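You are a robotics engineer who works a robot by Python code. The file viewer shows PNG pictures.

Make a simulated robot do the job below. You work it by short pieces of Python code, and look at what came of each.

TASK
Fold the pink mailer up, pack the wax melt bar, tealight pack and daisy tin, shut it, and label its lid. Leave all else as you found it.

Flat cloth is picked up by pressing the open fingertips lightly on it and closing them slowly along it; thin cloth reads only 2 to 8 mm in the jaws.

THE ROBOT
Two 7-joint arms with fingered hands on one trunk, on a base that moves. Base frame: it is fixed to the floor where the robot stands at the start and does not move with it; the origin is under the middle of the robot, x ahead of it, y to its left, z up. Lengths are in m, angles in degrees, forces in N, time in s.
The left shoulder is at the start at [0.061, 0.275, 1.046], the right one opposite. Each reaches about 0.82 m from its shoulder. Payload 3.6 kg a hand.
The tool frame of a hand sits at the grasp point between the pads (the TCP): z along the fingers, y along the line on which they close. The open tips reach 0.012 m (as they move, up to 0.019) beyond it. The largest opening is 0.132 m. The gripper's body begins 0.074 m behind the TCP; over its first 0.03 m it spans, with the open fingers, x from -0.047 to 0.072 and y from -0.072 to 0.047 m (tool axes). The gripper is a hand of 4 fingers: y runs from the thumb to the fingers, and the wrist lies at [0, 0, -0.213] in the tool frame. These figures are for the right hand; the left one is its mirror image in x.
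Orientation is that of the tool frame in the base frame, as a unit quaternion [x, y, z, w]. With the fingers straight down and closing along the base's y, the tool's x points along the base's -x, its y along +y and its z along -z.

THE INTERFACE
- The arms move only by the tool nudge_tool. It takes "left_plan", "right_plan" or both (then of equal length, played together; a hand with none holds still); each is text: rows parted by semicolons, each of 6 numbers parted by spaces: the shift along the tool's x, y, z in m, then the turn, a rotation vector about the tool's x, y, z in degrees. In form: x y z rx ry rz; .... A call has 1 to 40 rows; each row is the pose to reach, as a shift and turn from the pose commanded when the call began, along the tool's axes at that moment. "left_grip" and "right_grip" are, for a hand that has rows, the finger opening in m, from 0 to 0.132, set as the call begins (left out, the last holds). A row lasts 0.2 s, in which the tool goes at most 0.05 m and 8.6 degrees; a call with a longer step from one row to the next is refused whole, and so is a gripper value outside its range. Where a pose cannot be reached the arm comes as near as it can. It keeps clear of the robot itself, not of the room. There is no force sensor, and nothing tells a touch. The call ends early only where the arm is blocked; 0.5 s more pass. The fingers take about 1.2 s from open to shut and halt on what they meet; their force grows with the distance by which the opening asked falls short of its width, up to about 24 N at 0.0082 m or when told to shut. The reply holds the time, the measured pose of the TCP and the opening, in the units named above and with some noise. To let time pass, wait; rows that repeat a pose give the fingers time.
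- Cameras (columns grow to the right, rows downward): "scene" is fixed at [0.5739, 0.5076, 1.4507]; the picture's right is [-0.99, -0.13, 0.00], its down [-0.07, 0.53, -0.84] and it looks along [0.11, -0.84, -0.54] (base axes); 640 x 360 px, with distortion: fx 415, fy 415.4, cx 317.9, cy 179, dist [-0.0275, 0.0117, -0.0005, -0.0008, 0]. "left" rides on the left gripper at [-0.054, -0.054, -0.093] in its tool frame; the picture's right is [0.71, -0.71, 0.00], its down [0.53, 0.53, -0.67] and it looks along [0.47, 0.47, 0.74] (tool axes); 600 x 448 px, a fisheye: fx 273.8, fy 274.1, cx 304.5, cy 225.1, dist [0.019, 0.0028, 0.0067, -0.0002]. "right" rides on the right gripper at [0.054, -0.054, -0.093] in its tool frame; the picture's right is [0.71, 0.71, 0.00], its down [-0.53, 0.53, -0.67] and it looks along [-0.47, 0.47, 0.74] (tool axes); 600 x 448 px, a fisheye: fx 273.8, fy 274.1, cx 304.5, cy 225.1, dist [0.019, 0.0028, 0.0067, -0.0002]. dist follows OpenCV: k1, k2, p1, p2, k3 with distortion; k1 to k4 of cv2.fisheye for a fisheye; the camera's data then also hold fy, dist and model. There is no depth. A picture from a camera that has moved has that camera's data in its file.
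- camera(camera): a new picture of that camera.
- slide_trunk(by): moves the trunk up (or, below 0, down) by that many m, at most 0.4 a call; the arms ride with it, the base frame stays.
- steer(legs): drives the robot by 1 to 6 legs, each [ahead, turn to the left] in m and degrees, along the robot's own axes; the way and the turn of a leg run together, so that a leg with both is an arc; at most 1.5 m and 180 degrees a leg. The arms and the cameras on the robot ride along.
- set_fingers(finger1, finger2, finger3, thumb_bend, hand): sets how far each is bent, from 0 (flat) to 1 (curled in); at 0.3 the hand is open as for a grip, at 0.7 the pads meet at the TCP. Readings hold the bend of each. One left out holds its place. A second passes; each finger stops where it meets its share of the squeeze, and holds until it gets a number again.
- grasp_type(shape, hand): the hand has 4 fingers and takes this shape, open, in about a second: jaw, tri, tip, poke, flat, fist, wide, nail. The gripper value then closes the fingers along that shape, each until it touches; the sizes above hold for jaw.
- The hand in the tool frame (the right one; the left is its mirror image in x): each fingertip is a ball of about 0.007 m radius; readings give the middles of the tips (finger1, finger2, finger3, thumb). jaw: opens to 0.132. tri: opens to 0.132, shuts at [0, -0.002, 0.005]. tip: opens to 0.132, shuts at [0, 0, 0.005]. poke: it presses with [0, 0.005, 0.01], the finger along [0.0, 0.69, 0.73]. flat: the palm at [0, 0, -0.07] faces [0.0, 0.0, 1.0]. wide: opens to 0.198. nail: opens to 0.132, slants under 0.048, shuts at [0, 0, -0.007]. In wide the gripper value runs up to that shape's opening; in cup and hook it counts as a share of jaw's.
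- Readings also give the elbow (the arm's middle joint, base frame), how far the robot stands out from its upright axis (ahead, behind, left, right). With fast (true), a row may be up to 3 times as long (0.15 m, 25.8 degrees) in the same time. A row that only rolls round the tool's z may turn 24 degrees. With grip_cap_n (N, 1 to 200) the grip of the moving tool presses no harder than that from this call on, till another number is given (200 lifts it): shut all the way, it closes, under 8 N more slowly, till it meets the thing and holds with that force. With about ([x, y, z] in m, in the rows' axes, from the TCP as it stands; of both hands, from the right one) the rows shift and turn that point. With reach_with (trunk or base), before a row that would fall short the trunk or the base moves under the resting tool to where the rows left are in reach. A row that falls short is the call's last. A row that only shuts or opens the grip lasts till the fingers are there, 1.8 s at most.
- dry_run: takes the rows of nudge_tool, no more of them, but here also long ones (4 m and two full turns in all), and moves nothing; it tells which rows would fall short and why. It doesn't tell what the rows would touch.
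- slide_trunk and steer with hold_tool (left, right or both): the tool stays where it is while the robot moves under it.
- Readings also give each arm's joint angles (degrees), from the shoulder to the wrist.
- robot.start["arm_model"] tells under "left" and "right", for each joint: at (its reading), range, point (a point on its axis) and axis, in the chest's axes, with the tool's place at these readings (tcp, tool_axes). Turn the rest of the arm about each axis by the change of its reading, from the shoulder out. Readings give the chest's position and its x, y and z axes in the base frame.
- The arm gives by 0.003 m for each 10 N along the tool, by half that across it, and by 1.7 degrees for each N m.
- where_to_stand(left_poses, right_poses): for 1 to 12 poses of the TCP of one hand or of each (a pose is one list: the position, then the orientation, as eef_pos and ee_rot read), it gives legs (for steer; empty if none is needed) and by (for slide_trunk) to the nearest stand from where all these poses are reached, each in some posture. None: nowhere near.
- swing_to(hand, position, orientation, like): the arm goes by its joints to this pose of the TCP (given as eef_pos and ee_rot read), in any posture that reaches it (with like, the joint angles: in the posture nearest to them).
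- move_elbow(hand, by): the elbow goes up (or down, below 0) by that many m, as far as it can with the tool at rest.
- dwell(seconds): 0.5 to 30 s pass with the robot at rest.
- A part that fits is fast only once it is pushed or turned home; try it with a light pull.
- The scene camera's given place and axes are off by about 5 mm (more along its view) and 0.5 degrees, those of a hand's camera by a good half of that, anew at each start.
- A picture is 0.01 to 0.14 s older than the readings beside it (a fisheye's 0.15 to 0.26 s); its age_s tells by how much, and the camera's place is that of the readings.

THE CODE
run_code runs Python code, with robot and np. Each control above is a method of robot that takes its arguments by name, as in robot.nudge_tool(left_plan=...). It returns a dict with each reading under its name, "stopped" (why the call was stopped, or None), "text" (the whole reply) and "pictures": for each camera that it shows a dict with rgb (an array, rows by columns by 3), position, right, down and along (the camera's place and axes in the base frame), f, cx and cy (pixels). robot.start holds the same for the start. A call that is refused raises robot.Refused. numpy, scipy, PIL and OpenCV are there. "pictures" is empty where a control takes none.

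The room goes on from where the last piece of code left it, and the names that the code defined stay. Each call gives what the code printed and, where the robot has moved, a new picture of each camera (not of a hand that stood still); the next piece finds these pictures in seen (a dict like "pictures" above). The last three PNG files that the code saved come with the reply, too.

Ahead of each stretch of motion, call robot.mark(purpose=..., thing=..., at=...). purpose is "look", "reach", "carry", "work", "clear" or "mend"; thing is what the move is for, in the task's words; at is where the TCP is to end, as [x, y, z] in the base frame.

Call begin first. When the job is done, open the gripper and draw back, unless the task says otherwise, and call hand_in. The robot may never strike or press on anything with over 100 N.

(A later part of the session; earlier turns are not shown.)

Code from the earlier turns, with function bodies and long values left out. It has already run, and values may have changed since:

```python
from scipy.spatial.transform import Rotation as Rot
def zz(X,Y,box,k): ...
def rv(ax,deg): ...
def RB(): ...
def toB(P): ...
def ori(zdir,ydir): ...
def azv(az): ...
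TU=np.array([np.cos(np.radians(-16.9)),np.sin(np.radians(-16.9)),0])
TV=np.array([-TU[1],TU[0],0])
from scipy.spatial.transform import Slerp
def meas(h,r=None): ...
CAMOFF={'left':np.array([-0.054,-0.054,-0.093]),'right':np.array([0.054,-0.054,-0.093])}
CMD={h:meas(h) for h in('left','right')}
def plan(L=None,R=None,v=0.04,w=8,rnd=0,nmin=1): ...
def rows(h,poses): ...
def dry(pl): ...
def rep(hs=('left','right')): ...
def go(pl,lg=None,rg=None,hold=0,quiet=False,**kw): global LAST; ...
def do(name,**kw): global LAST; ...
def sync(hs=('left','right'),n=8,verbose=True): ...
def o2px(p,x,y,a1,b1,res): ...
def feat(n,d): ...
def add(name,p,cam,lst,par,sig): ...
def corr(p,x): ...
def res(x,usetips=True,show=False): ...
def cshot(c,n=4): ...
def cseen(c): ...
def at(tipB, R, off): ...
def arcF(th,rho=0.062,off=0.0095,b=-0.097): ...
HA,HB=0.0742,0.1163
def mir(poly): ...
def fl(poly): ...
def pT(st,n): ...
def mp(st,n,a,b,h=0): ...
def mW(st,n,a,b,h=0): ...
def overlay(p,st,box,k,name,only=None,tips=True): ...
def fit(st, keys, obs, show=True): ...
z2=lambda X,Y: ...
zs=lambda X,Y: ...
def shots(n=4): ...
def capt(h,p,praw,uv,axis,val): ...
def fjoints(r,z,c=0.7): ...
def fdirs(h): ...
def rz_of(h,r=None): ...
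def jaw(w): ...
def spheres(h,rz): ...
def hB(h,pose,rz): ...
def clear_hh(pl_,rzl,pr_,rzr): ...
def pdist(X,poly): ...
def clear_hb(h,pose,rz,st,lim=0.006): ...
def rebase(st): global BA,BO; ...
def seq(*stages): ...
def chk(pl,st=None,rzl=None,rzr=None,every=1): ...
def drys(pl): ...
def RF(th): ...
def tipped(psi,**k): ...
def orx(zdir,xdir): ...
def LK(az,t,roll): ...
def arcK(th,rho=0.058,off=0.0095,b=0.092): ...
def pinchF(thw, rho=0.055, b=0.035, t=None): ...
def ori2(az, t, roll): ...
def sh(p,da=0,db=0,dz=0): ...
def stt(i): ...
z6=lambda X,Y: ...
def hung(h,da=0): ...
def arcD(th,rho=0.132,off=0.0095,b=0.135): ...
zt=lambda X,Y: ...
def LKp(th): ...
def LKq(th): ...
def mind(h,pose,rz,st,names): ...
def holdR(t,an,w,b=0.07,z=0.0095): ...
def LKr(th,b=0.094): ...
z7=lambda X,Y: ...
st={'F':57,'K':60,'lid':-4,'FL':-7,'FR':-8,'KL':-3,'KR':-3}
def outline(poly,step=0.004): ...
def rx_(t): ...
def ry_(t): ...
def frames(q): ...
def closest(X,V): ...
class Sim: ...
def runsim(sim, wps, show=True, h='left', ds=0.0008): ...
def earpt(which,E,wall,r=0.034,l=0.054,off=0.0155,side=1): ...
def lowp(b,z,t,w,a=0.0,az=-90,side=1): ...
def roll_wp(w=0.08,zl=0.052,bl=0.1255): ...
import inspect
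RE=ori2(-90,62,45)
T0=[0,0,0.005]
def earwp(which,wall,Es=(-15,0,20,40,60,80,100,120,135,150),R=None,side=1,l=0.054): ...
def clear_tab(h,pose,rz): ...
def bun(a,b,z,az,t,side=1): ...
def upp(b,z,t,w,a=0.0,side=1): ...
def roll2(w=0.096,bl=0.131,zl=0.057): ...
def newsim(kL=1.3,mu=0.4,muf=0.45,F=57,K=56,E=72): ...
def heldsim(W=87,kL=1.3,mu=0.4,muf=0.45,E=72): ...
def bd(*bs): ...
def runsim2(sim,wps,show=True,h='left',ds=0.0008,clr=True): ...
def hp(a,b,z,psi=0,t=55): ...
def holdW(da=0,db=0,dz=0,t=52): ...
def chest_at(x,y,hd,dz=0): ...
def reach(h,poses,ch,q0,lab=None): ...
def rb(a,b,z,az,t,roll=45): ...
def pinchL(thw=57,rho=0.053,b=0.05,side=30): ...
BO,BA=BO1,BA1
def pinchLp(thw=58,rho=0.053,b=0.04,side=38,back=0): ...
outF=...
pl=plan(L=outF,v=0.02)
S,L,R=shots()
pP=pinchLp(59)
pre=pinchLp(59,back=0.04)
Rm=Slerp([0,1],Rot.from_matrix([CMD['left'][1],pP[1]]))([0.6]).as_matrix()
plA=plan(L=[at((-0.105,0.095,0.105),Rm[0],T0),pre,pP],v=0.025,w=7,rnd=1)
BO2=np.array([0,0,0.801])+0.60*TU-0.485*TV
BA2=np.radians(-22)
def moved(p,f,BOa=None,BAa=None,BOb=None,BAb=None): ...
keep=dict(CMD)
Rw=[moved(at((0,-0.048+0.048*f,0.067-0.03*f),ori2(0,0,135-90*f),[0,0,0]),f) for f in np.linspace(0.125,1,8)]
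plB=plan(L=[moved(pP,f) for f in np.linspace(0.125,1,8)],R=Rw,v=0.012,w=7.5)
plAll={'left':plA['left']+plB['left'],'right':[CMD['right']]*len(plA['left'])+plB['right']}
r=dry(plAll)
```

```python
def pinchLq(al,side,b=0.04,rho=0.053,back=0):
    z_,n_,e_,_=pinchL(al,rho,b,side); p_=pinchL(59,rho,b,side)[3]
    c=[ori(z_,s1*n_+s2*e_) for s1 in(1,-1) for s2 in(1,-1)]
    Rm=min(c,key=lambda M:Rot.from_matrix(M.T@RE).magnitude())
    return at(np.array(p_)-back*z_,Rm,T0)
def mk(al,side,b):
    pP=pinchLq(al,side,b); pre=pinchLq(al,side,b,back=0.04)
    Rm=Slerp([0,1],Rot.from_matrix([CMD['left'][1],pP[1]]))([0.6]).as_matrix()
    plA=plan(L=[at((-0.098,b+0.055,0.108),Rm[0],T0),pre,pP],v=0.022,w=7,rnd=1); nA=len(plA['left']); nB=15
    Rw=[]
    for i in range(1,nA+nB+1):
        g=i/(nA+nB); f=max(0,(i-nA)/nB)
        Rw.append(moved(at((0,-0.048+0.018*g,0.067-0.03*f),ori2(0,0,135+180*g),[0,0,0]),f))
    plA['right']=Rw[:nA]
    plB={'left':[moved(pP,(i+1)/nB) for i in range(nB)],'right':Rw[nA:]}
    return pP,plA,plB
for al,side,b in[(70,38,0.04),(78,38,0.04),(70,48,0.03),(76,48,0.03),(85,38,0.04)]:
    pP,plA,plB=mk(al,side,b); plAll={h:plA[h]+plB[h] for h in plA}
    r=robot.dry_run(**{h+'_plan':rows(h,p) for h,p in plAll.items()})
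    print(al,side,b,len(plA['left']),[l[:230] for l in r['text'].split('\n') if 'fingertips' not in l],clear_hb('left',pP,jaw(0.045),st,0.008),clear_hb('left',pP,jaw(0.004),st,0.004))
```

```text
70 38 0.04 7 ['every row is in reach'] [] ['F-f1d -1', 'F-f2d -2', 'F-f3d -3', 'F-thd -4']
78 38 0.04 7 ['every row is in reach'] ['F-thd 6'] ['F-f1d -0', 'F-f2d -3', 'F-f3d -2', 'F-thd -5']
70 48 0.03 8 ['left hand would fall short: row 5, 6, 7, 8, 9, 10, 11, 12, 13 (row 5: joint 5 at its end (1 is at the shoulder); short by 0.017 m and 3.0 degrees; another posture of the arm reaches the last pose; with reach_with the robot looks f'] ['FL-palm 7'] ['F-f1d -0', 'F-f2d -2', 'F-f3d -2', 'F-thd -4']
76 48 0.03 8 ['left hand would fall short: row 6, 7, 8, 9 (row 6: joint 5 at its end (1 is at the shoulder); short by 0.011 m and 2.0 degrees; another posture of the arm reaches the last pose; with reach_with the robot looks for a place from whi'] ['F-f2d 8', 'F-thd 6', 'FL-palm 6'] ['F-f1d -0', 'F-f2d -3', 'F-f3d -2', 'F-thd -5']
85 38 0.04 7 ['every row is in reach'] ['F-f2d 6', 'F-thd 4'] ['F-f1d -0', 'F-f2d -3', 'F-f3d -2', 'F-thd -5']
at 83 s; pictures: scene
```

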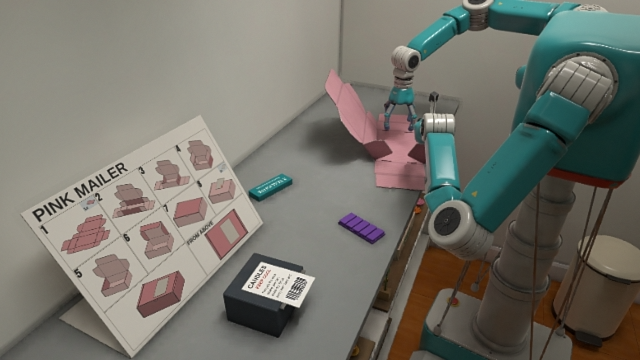

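```python
pP,plA,plB=mk(71,38,0.04)
plAll={h:plA[h]+plB[h] for h in plA}; drys(plAll)
cs=[clear_hh(a,jaw(0.045),b,jaw(0.09)) for a,b in zip(plAll['left'],plAll['right'])]; print(min(cs))
for i,(a,b) in enumerate(zip(plA['left'],plA['right'])): print(i,clear_hb('left',a,jaw(0.045),st,0.008),clear_hb('right',b,jaw(0.09),st,0.012))
for i,b in enumerate(plB['right']):
    f=(i+1)/15; BOk,BAk=BO,BA; BO,BA=BOk+(BO2-BOk)*f,BAk+(BA2-BAk)*f; o=clear_hb('right',b,jaw(0.09),st,0.015); BO,BA=BOk,BAk
    if o: print('B',i,o)
assert min(cs)[0]>0.015
robot.mark(purpose="reach",thing="pink mailer: front wall",at=[float(x) for x in pP[0]])
r=go(plA,lg=0.045,quiet=True)
S,L,R=shots(); rep()
overlay(L,st,(0,0,600,448),2,'l.png')
```

```text
every row is in reach
(0.026, 'f1m', 'thp')
0 [] []
1 [] []
2 [] []
3 ['F-f3d 7'] []
4 ['F-f3d 4'] []
5 [] []
6 [] []
t 85.5 stopped None
left B [-0.0991  0.0448  0.0513] err mm [3.7 1.7 0.1] deg 0.0 w 0.0448 jaw bend [0.57, 0.56, 0.57, 0.56] q [  50.   18.  -77.  114. -164.   74.  -16.] elbow v -0.185 z 0.992
   tips tool [[-0.0295, -0.0001, 0.0066], [0.0001, 0.0286, 0.0061], [0.0283, -0.0003, 0.0049], [-0.0001, -0.0293, 0.0049]]
   tips B [[-0.0819, 0.0242, 0.0653], [-0.0744, 0.057, 0.0415], [-0.1129, 0.0574, 0.0295], [-0.1215, 0.0254, 0.053]]
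right B [ 0.0012 -0.0419  0.0654] err mm [ 1.2  0.4 -1.6] deg 0.3 w 0.0911 jaw bend [0.43, 0.43, 0.42, 0.43] q [ 88.  33. -97.  83. -85.  66.  29.] elbow v -0.841 z 1.198
   tips tool [[0.052, -0.0006, 0.0052], [0.0003, 0.0522, 0.0054], [-0.052, -0.0001, 0.0066], [-0.0012, -0.0522, 0.0046]]
   tips B [[0.013, -0.0925, 0.06], [-0.0497, -0.0533, 0.0599], [-0.0098, 0.009, 0.059], [0.0519, -0.0295, 0.0609]]
at 86 s; pictures: scene, right, left, l.png
```

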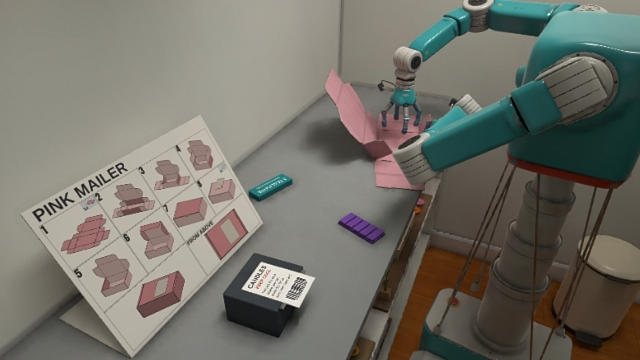

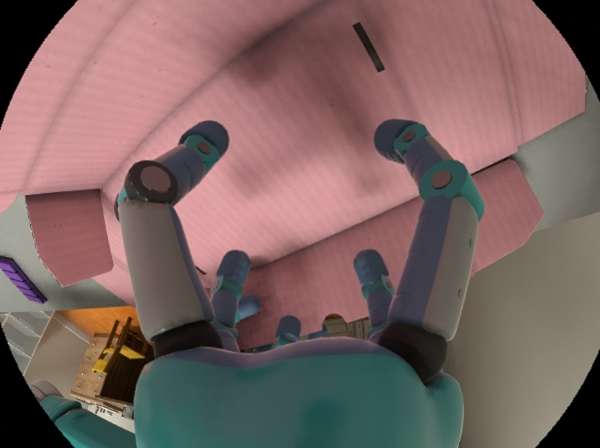

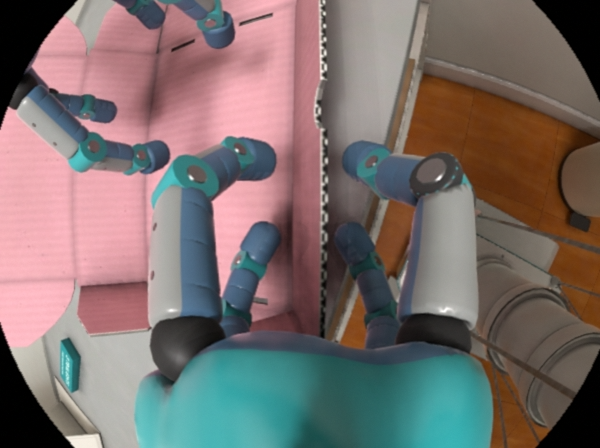

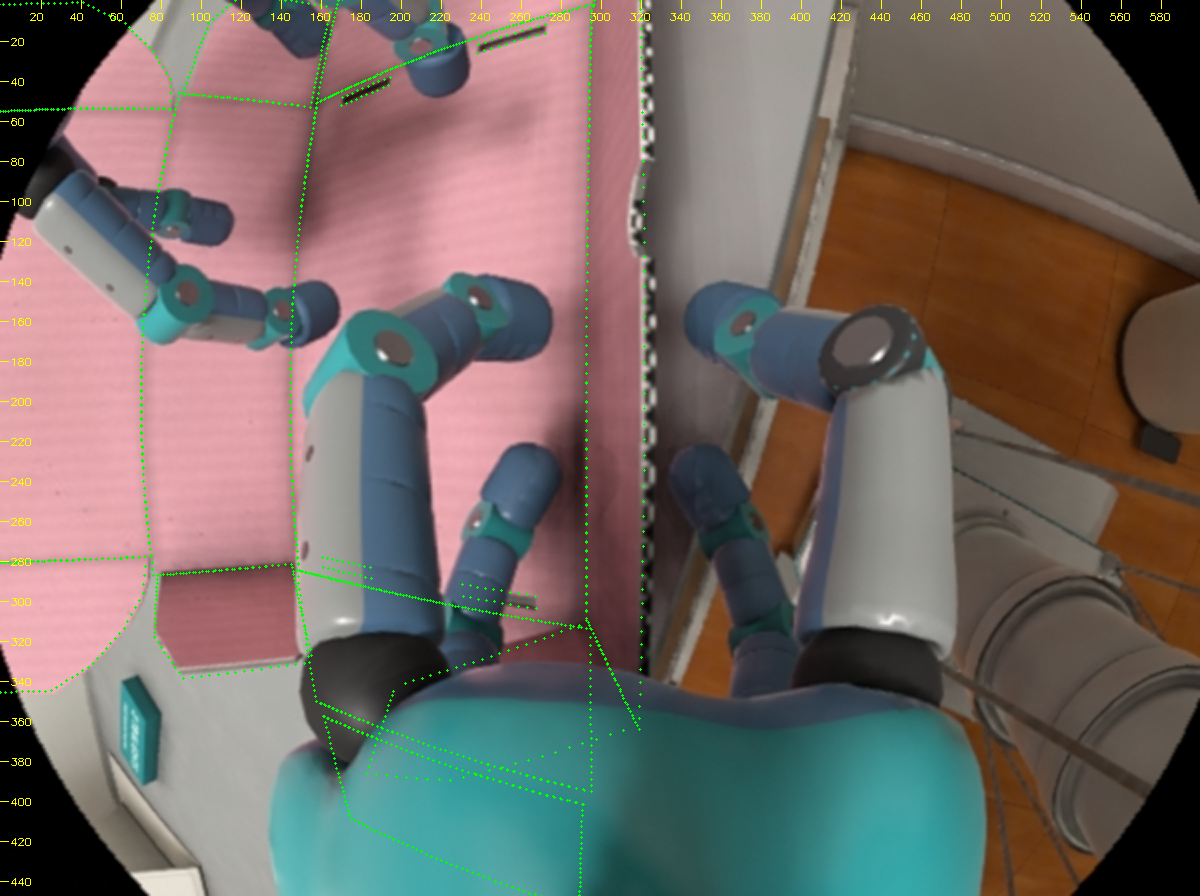

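```python
robot.mark(purpose="reach",thing="pink mailer: front wall",at=[float(x) for x in pP[0]])
r=go({'left':[CMD['left']]},lg=0.0,grip_cap_n=18)
sync(('left',))
S,L,R=shots()
overlay(L,st,(0,0,600,448),2,'l.png'); overlay(S,st,(300,50,460,200),6,'s.png')
```

```text
t 87.4 stopped None
left B [-0.0993  0.0446  0.0514] err mm [3.5 1.5 0.2] deg 0.2 w 0.0068 jaw bend [0.68, 0.67, 0.68, 0.67] q [  50.   18.  -77.  114. -164.   74.  -16.] elbow v -0.185 z 0.992
   tips tool [[-0.0101, -0.0002, 0.0058], [0.0001, 0.0118, 0.0059], [0.0095, 0.0004, 0.0066], [0.0003, -0.0107, 0.005]]
   tips B [[-0.0926, 0.0352, 0.0536], [-0.0882, 0.0475, 0.0448], [-0.1022, 0.046, 0.0403], [-0.1068, 0.0357, 0.0494]]
left sync mm [ 0.2 -0.4 -0.3] deg [-0.22 -0.02  0.09] rms 0.00024 tip corr 0.0012
at 87 s; pictures: scene, left, l.png, s.png
```

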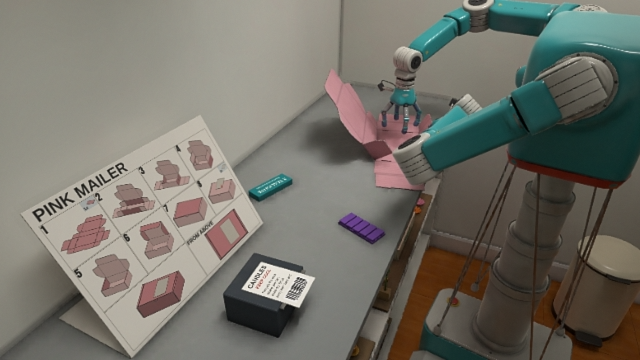

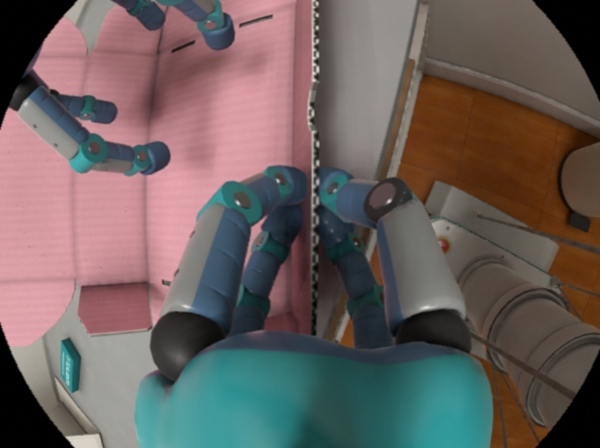

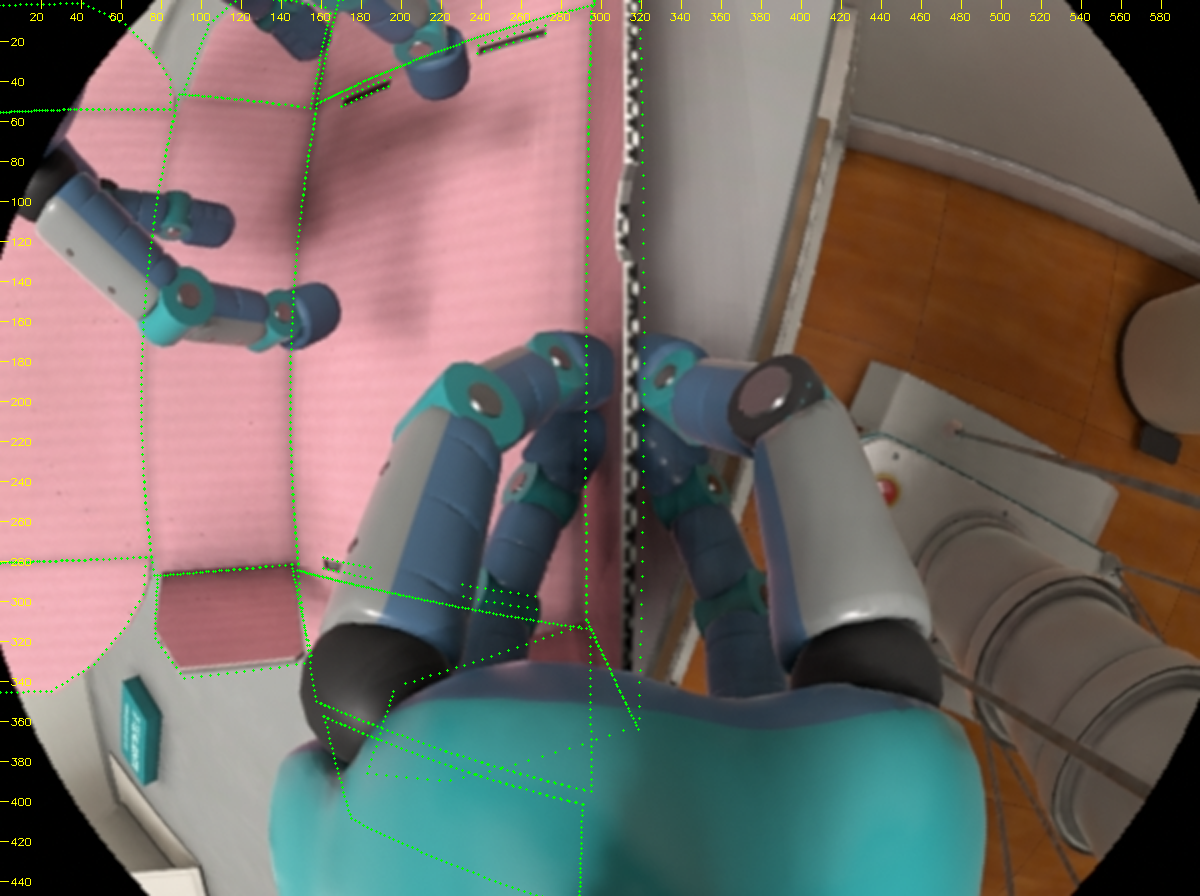

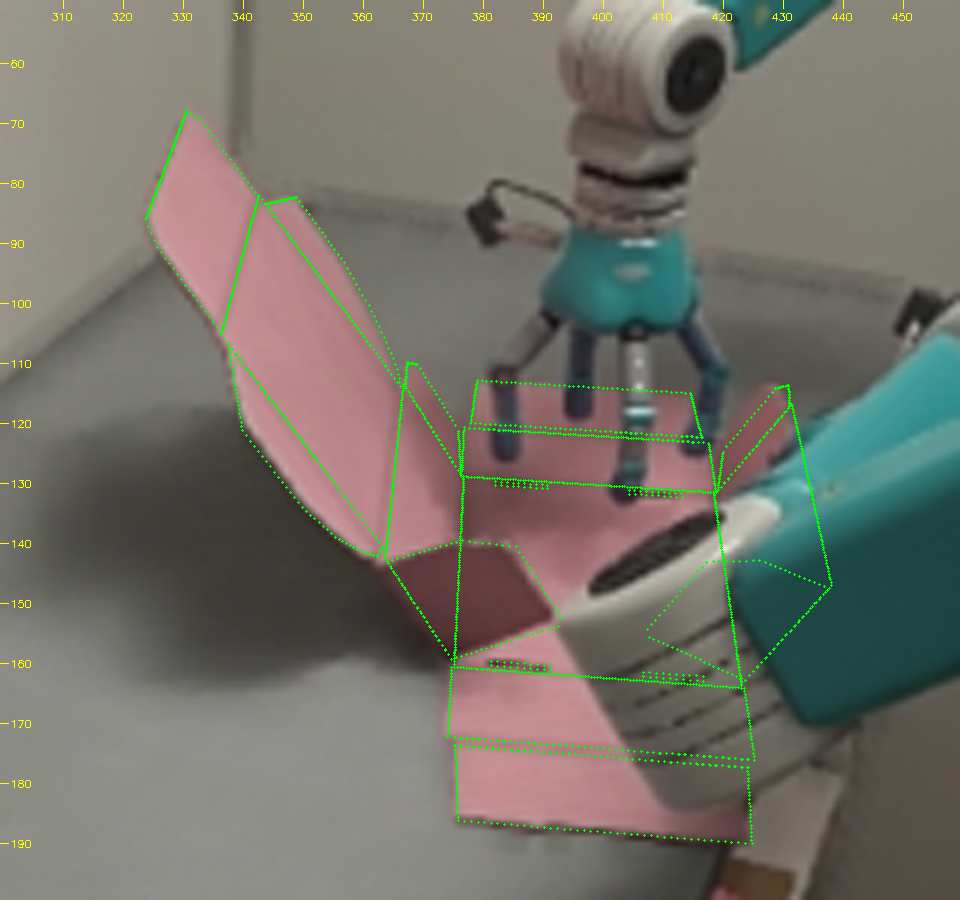

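```python
plB['left']=[moved(pP,(i+1)/15) for i in range(15)]
drys(plB)
robot.mark(purpose="carry",thing="pink mailer",at=[float(x) for x in plB['left'][-1][0]])
r=go(plB,quiet=True)
BO1,BA1=BO.copy(),BA; BO,BA=BO2.copy(),BA2
rep()
S,L,R=shots()
overlay(L,st,(0,0,600,448),2,'l.png'); overlay(R,st,(0,0,600,448),2,'r.png'); overlay(S,st,(300,70,480,250),5,'s.png')
```

```text
every row is in reach
t 91.1 stopped None
left B [-0.1028  0.042   0.0528] err mm [-0.  -1.1  1.6] deg 0.1 w 0.0062 jaw bend [0.7, 0.7, 0.7, 0.68] q [  47.   51.  -83.  137. -157.   52.  -32.] elbow v -0.018 z 1.055
   tips tool [[-0.0073, -0.0012, 0.0055], [0.0, 0.0082, 0.0041], [0.008, -0.0006, 0.0052], [-0.0005, -0.008, 0.0038]]
   tips B [[-0.0985, 0.0339, 0.0536], [-0.0951, 0.0441, 0.0483], [-0.1062, 0.0429, 0.0439], [-0.1081, 0.0349, 0.0517]]
right B [ 0.0019 -0.0293  0.0337] err mm [ 1.9  0.7 -3.3] deg 0.3 w 0.0911 jaw bend [0.43, 0.43, 0.42, 0.43] q [ 88.  18. -98.  87. -92.  65. -51.] elbow v -0.763 z 1.172
   tips tool [[0.052, -0.0006, 0.0052], [0.0003, 0.0522, 0.0054], [-0.052, -0.0001, 0.0066], [-0.0012, -0.0522, 0.0046]]
   tips B [[0.0383, 0.0078, 0.0287], [0.0391, -0.0661, 0.0285], [-0.0349, -0.066, 0.0269], [-0.0358, 0.0067, 0.0289]]
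at 91 s; pictures: scene, right, left, l.png, r.png, s.png
```

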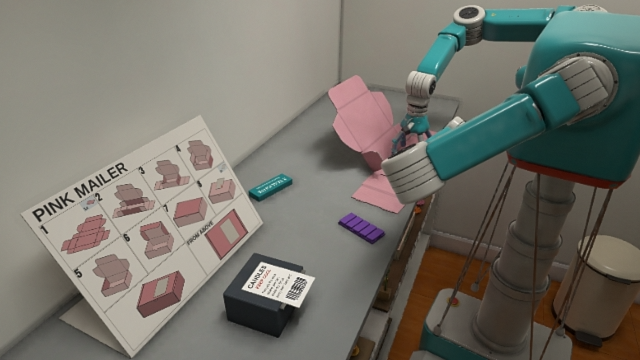

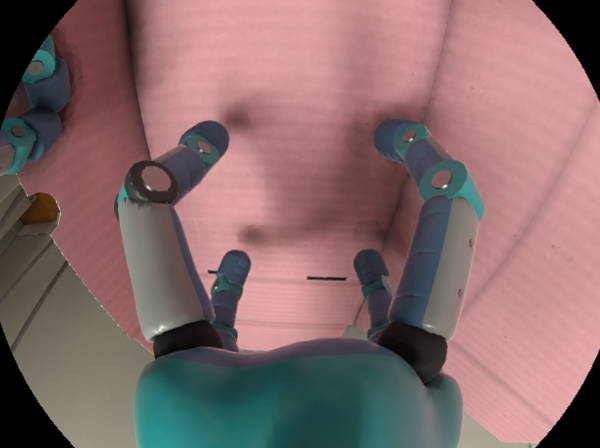

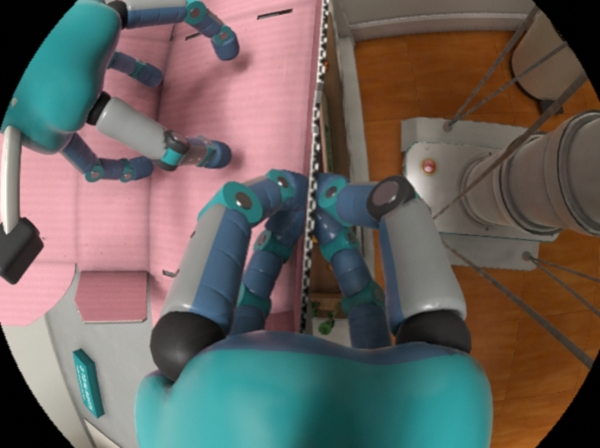

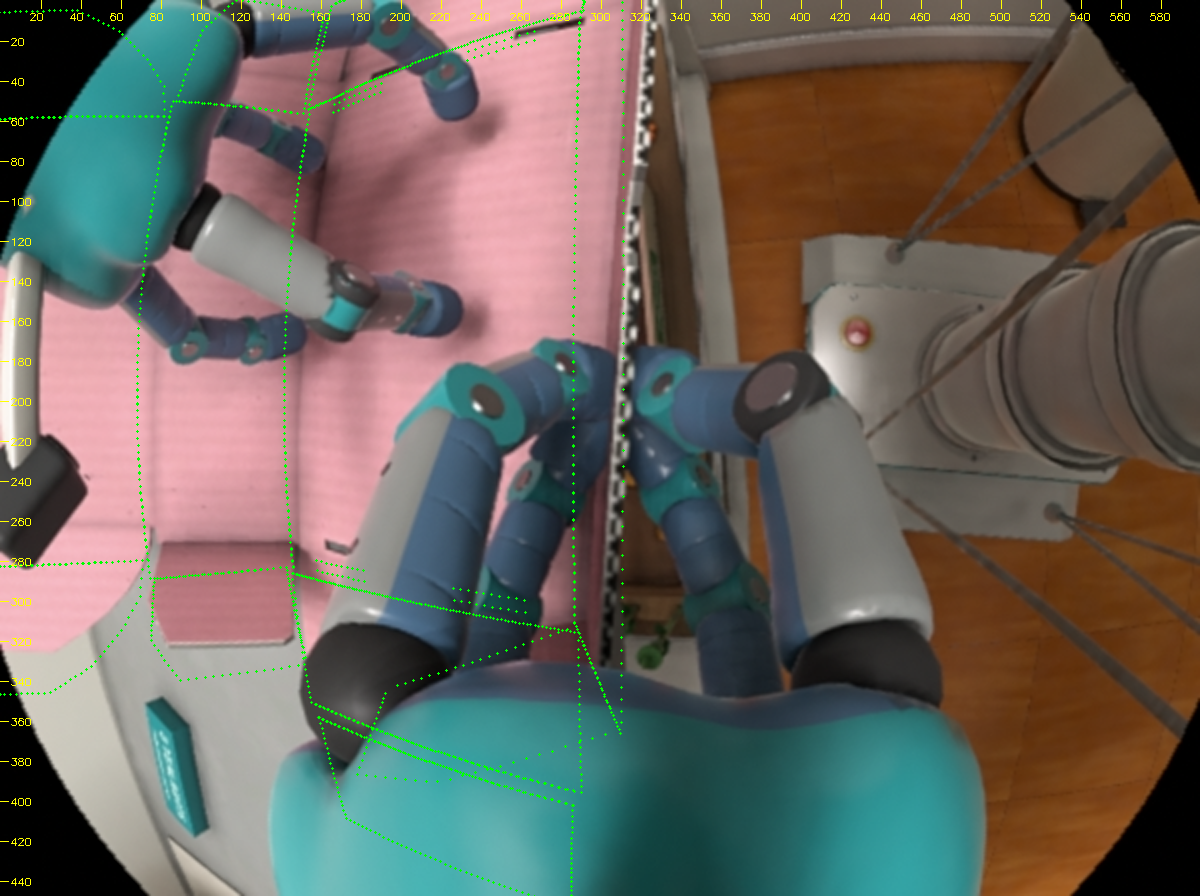

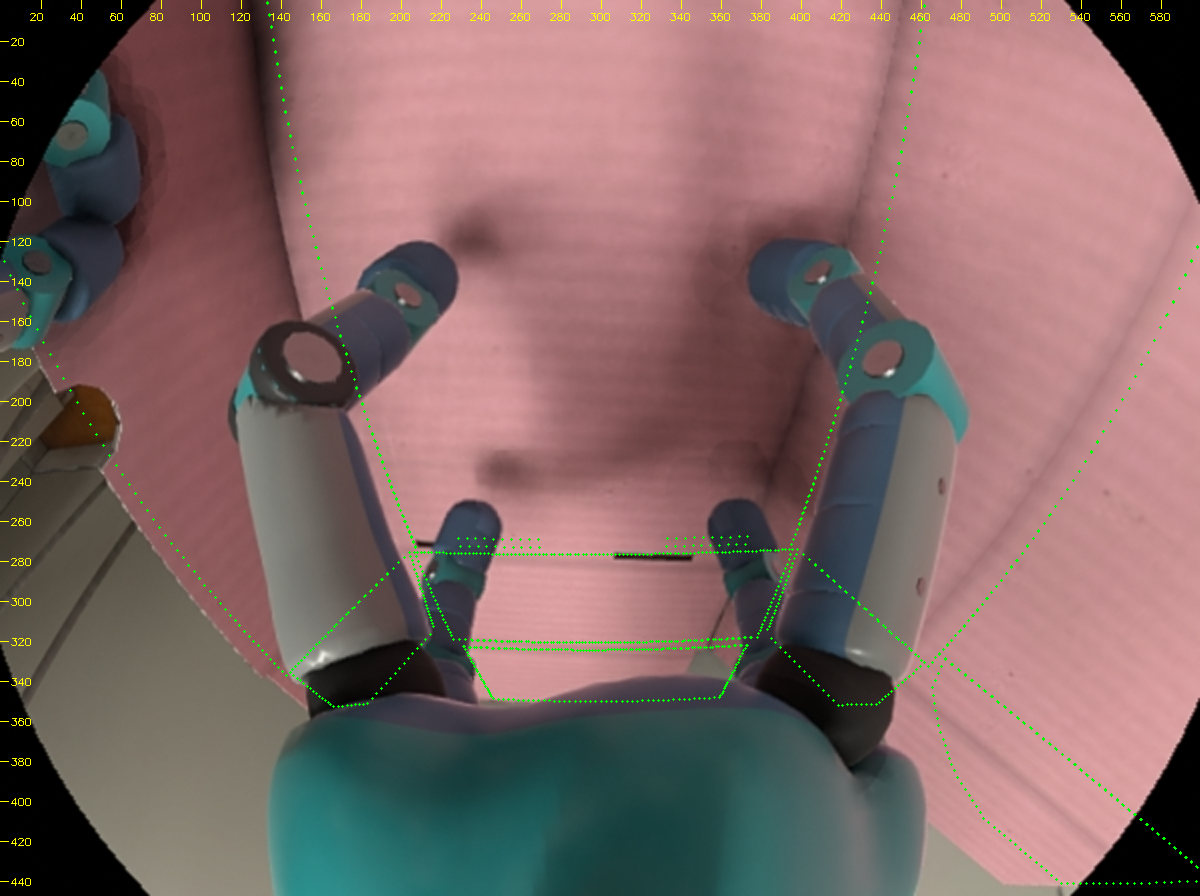

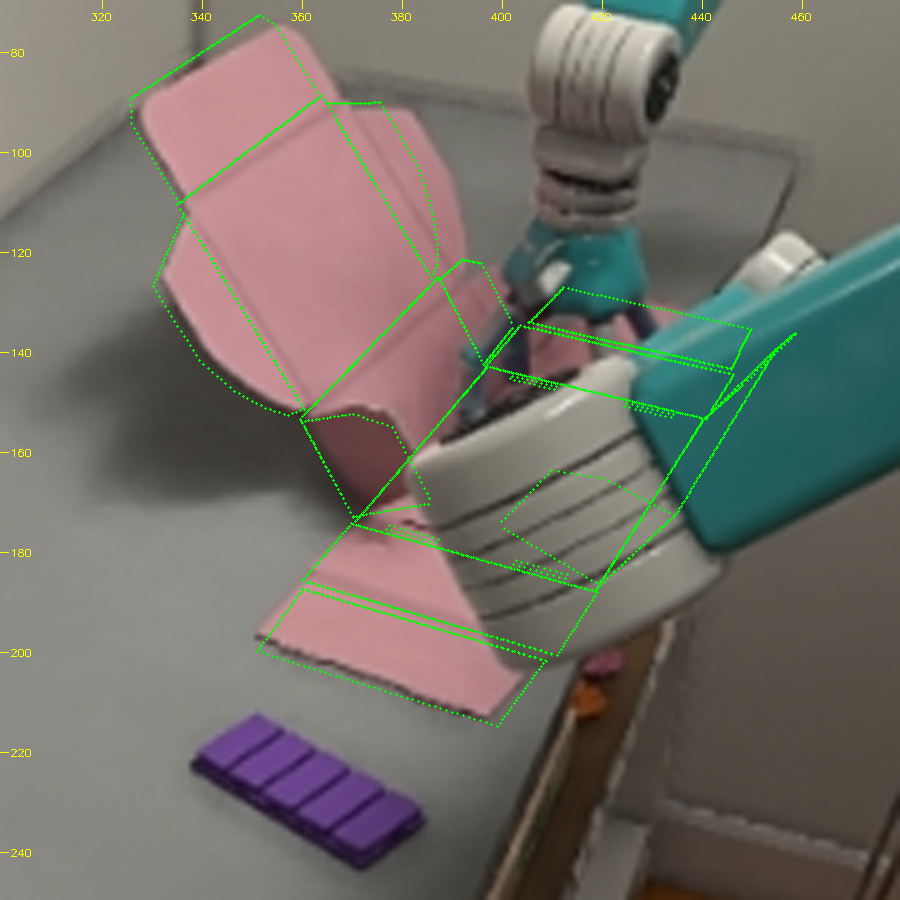

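```python
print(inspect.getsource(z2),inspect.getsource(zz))
def px(x,y,box,k): return np.array([(x+.5)/k-.5+box[0],(y+.5)/k-.5+box[1]])
b0=(0,0); bs=(300,70)
obs=[(L,'base',-0.024,-0.1094,px(514,36,b0,2)),(L,'base',0.055,-0.1094,px(371,78,b0,2)),(L,'base',0.055,0.1094,px(327,544,b0,2)),
(R,'base',0.024,-0.1094,px(613,554,b0,2)),(R,'base',0.055,-0.1094,px(692,557,b0,2)),(R,'base',-0.055,-0.1094,px(416,543,b0,2)),
(S,'IL',0.0686,0.263,px(256,636,bs,5)),(S,'IL',-0.0686,0.263,px(489,716,bs,5))]
s1=fit(st,['a','b','yaw'],obs); s2=fit(st,['a','b','yaw','z','rx','ry'],obs)
for s in(s1,):
    for n,a,b in[('IR',-0.0686,-0.263),('IR',0.0686,-0.263),('base',-HA,-HB),('base',-HA,HB),('IL',-0.0686,0.263),('base',0,0)]: print(n,a,b,'u %.4f v %.4f'%(mW(s,n,a,b)@TU,mW(s,n,a,b)@TV))
overlay(L,s1,(0,0,600,448),2,'l.png'); overlay(S,s1,(300,70,480,250),5,'s.png')
```

```text
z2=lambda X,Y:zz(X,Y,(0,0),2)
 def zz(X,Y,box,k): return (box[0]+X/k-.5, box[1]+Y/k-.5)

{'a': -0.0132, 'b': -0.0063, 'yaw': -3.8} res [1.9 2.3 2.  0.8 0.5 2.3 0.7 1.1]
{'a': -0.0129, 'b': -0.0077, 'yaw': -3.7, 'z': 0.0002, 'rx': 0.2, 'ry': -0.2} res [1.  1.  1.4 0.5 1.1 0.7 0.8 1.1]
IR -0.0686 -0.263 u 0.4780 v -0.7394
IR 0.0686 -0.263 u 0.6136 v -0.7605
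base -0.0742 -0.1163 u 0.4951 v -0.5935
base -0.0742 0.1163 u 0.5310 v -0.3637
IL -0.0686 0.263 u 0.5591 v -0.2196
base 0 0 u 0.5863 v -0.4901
at 91 s; pictures: l.png, s.png
```

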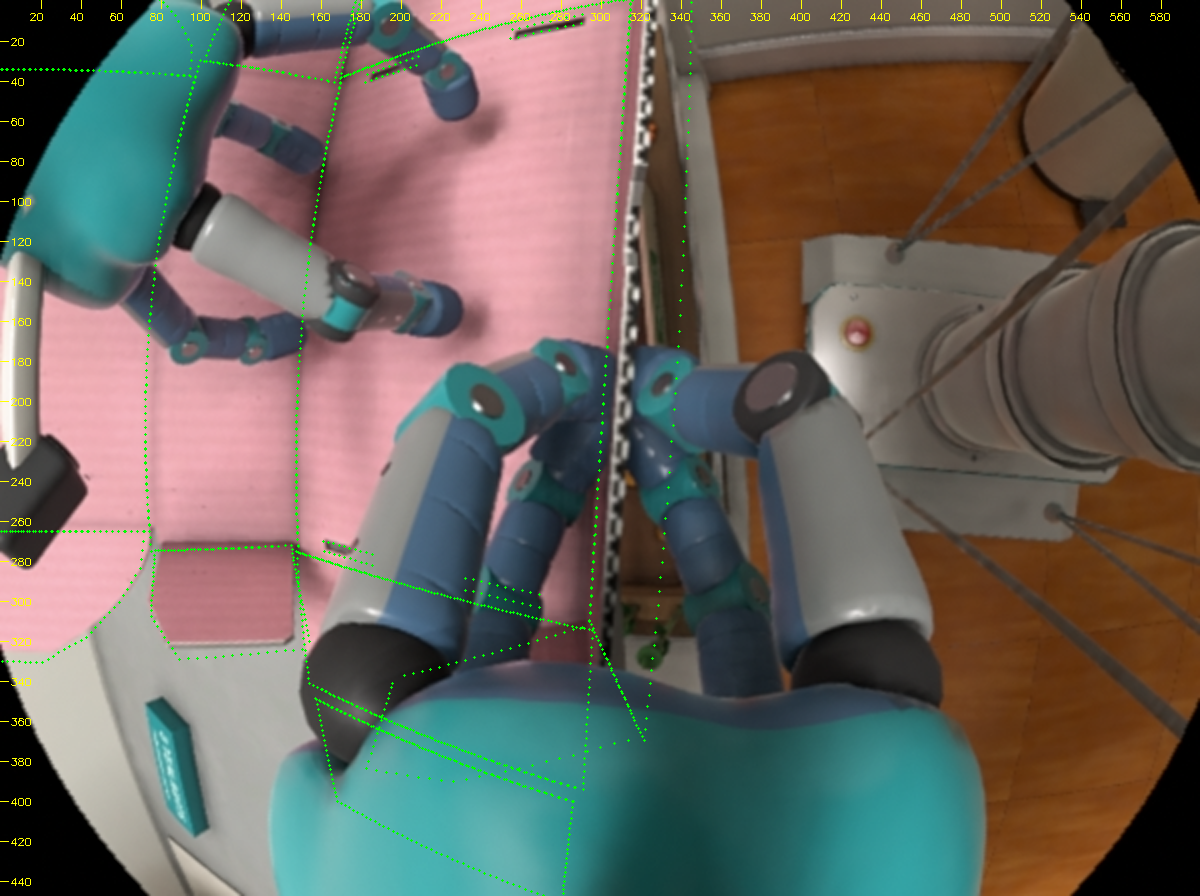

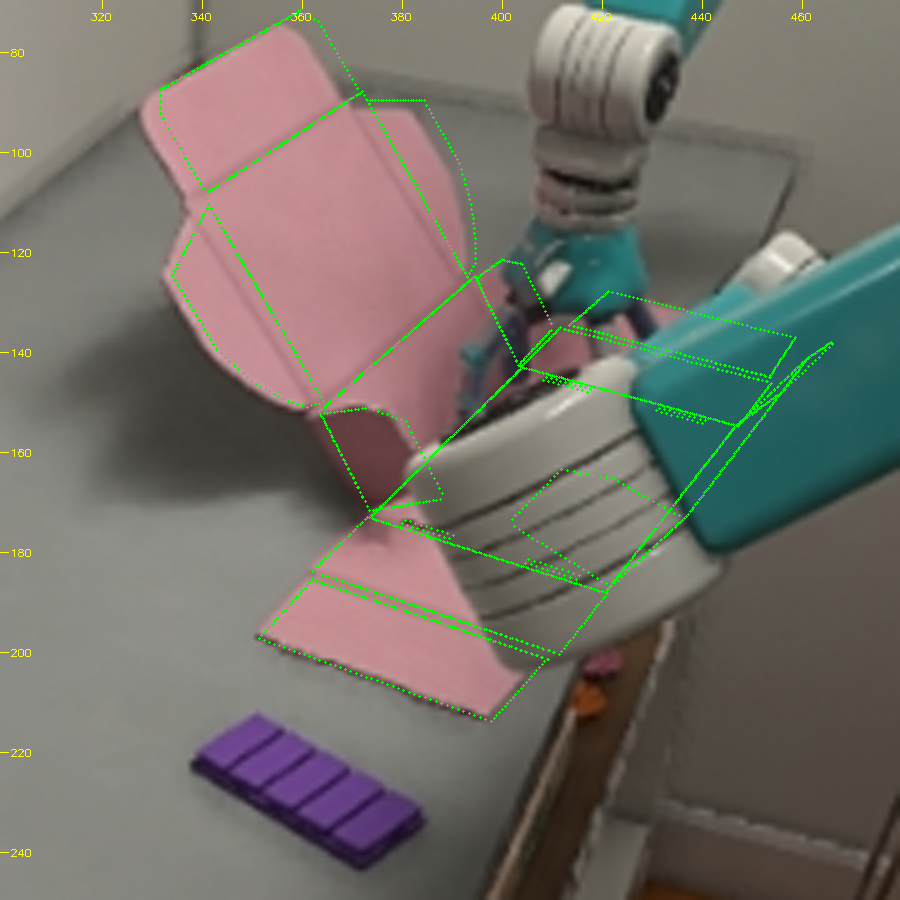

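```python
st=rebase({**st,'a':-0.013,'b':-0.007,'yaw':-3.75}); st['K']=54
print(BO,np.degrees(BA))
sync()
RH=at((0.006,-0.025,0.0085),ori2(0,0,315),[0,0,0])
z_=CMD['left'][1][:,2]
p1=(CMD['left'][0]-0.04*z_,CMD['left'][1])
Rh=hp(0,0,0,7,52)[1]; Rm=Slerp([0,1],Rot.from_matrix([p1[1],Rh]))([0.55]).as_matrix()[0]
p2=at((-0.07,0.135,0.115),Rm,T0)
plR=plan(R=[sh(RH,dz=0.012),RH],v=0.012)
pl=seq(dict(L=[CMD['left']],nmin=2),dict(L=[p1,p2],v=0.025,w=7,rnd=1))
keep=dict(CMD); CMD['right']=RH
chk(pl,{**st,'F':60},jaw(0.05)); drys(pl); CMD.update(keep); drys(plR)
print(clear_hh(CMD['left'],jaw(0.05),RH,jaw(0.09)))
```

```text
[ 0.41842195 -0.64009631  0.801     ] -25.749999999999996
left sync mm [-0.   0.4  0. ] deg [ 0.2  -0.08  0.02] rms 0.00026 tip corr 0.0014
right sync mm [-0.1  0.2 -0. ] deg [-0.06  0.28 -0.13] rms 0.00023 tip corr 0.0013
rows 8 hand-hand (0.0242, 'f1d', 'thp') row 0
left end q [  44.   79.  -70.  138. -110.   26.  -89.] max err 0.0 0.0 elbow v min -0.011 end 0.079
0 [('left', ['F-thd 1'])]
1 [('left', ['F-thd 1'])]
2 [('left', ['F-f3d 6', 'F-thd 4'])]
3 [('left', ['F-f3d 1'])]
4 [('left', ['F-f3d -6', 'FL-f3d 1'])]
5 [('left', ['FL-f3d -1'])]
every row is in reach
every row is in reach
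(0.0247, 'f1d', 'thp')
at 91 s; pictures: scene
```

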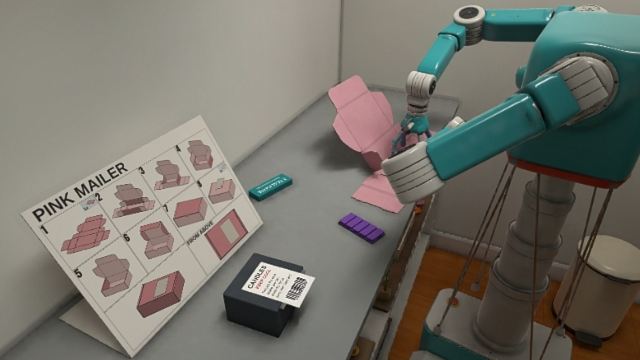

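```python
p1=(CMD['left'][0]-0.05*z_+RB()@[-0.004,0,0.006],CMD['left'][1])
Rm=Slerp([0,1],Rot.from_matrix([p1[1],Rh]))([0.35,0.8]).as_matrix()
p2=at((-0.095,0.125,0.112),Rm[0],T0); p3=at((-0.05,0.175,0.105),Rm[1],T0)
pl=seq(dict(L=[CMD['left']],nmin=1),dict(L=[p1,p2,p3],v=0.028,w=8,rnd=1))
keep=dict(CMD); CMD['right']=RH
chk(pl,{**st,'F':60},jaw(0.05)); drys(pl); CMD.update(keep)
bad=[x for p in pl['left'][2:] for x in clear_hb('left',p,jaw(0.05),{**st,'F':60},0.002)]; print(bad); assert not bad
robot.mark(purpose="reach",thing="pink mailer: hold the base",at=[float(x) for x in RH[0]])
r=go(plR,quiet=True)
robot.mark(purpose="clear",thing="pink mailer: front wall",at=[float(x) for x in p3[0]])
r=go(pl,lg=0.05,quiet=True); rep()
S,L,R=shots()
overlay(L,st,(0,0,600,448),2,'l.png'); overlay(R,st,(0,0,600,448),2,'r.png'); overlay(S,st,(300,70,480,250),5,'s.png')
```

```text
rows 8 hand-hand (0.0242, 'f1d', 'thp') row 0
left end q [  47.   83.  -75.  128.  -68.   23. -140.] max err 0.0267 3.3 elbow v min -0.011 end 0.087
0 [('left', ['F-thd 1'])]
2 [('left', ['F-f3d 5'])]
left hand would fall short: row 4 (row 4: the arm would meet the robot's body; short by 0.009 m and 2.0 degrees; another posture of the arm reaches the last pose; with reach_with the robot looks for a place from which the rows are in reach)
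left fingertips at the last pose, as now bent (base frame): [[0.449, -0.465, 0.911], [0.457, -0.462, 0.906], [0.45, -0.457, 0.901], [0.442, -0.458, 0.907]]
[]
t 97.2 stopped None
left B [-0.105   0.084   0.0976] err mm [-54.2 -94.7 -10.6] deg 24.4 w 0.0494 jaw bend [0.55, 0.54, 0.55, 0.55] q [  -9.   -6.  -11.  144. -150.  108. -119.] elbow v -0.215 z 0.874
   tips tool [[-0.0321, 0.0001, 0.0051], [-0.0005, 0.0316, 0.0059], [0.0315, -0.0001, 0.0051], [-0.0005, -0.032, 0.0056]]
   tips B [[-0.0865, 0.0638, 0.115], [-0.0777, 0.0983, 0.0881], [-0.1202, 0.0977, 0.0731], [-0.1287, 0.0619, 0.0994]]
right B [ 0.0057 -0.025   0.0158] err mm [-0.3 -0.   7.3] deg 0.1 w 0.0903 jaw bend [0.42, 0.43, 0.43, 0.43] q [  86.   17. -100.   88.  -94.   63.  -46.] elbow v -0.763 z 1.164
   tips tool [[0.0521, -0.0003, 0.0049], [0.0002, 0.0514, 0.0046], [-0.0516, 0.0, 0.004], [-0.0012, -0.0522, 0.0046]]
   tips B [[0.0423, 0.0121, 0.0109], [0.0423, -0.0612, 0.0113], [-0.0307, -0.0616, 0.0118], [-0.0321, 0.011, 0.0111]]
at 97 s; pictures: scene, right, left, l.png, r.png, s.png
```

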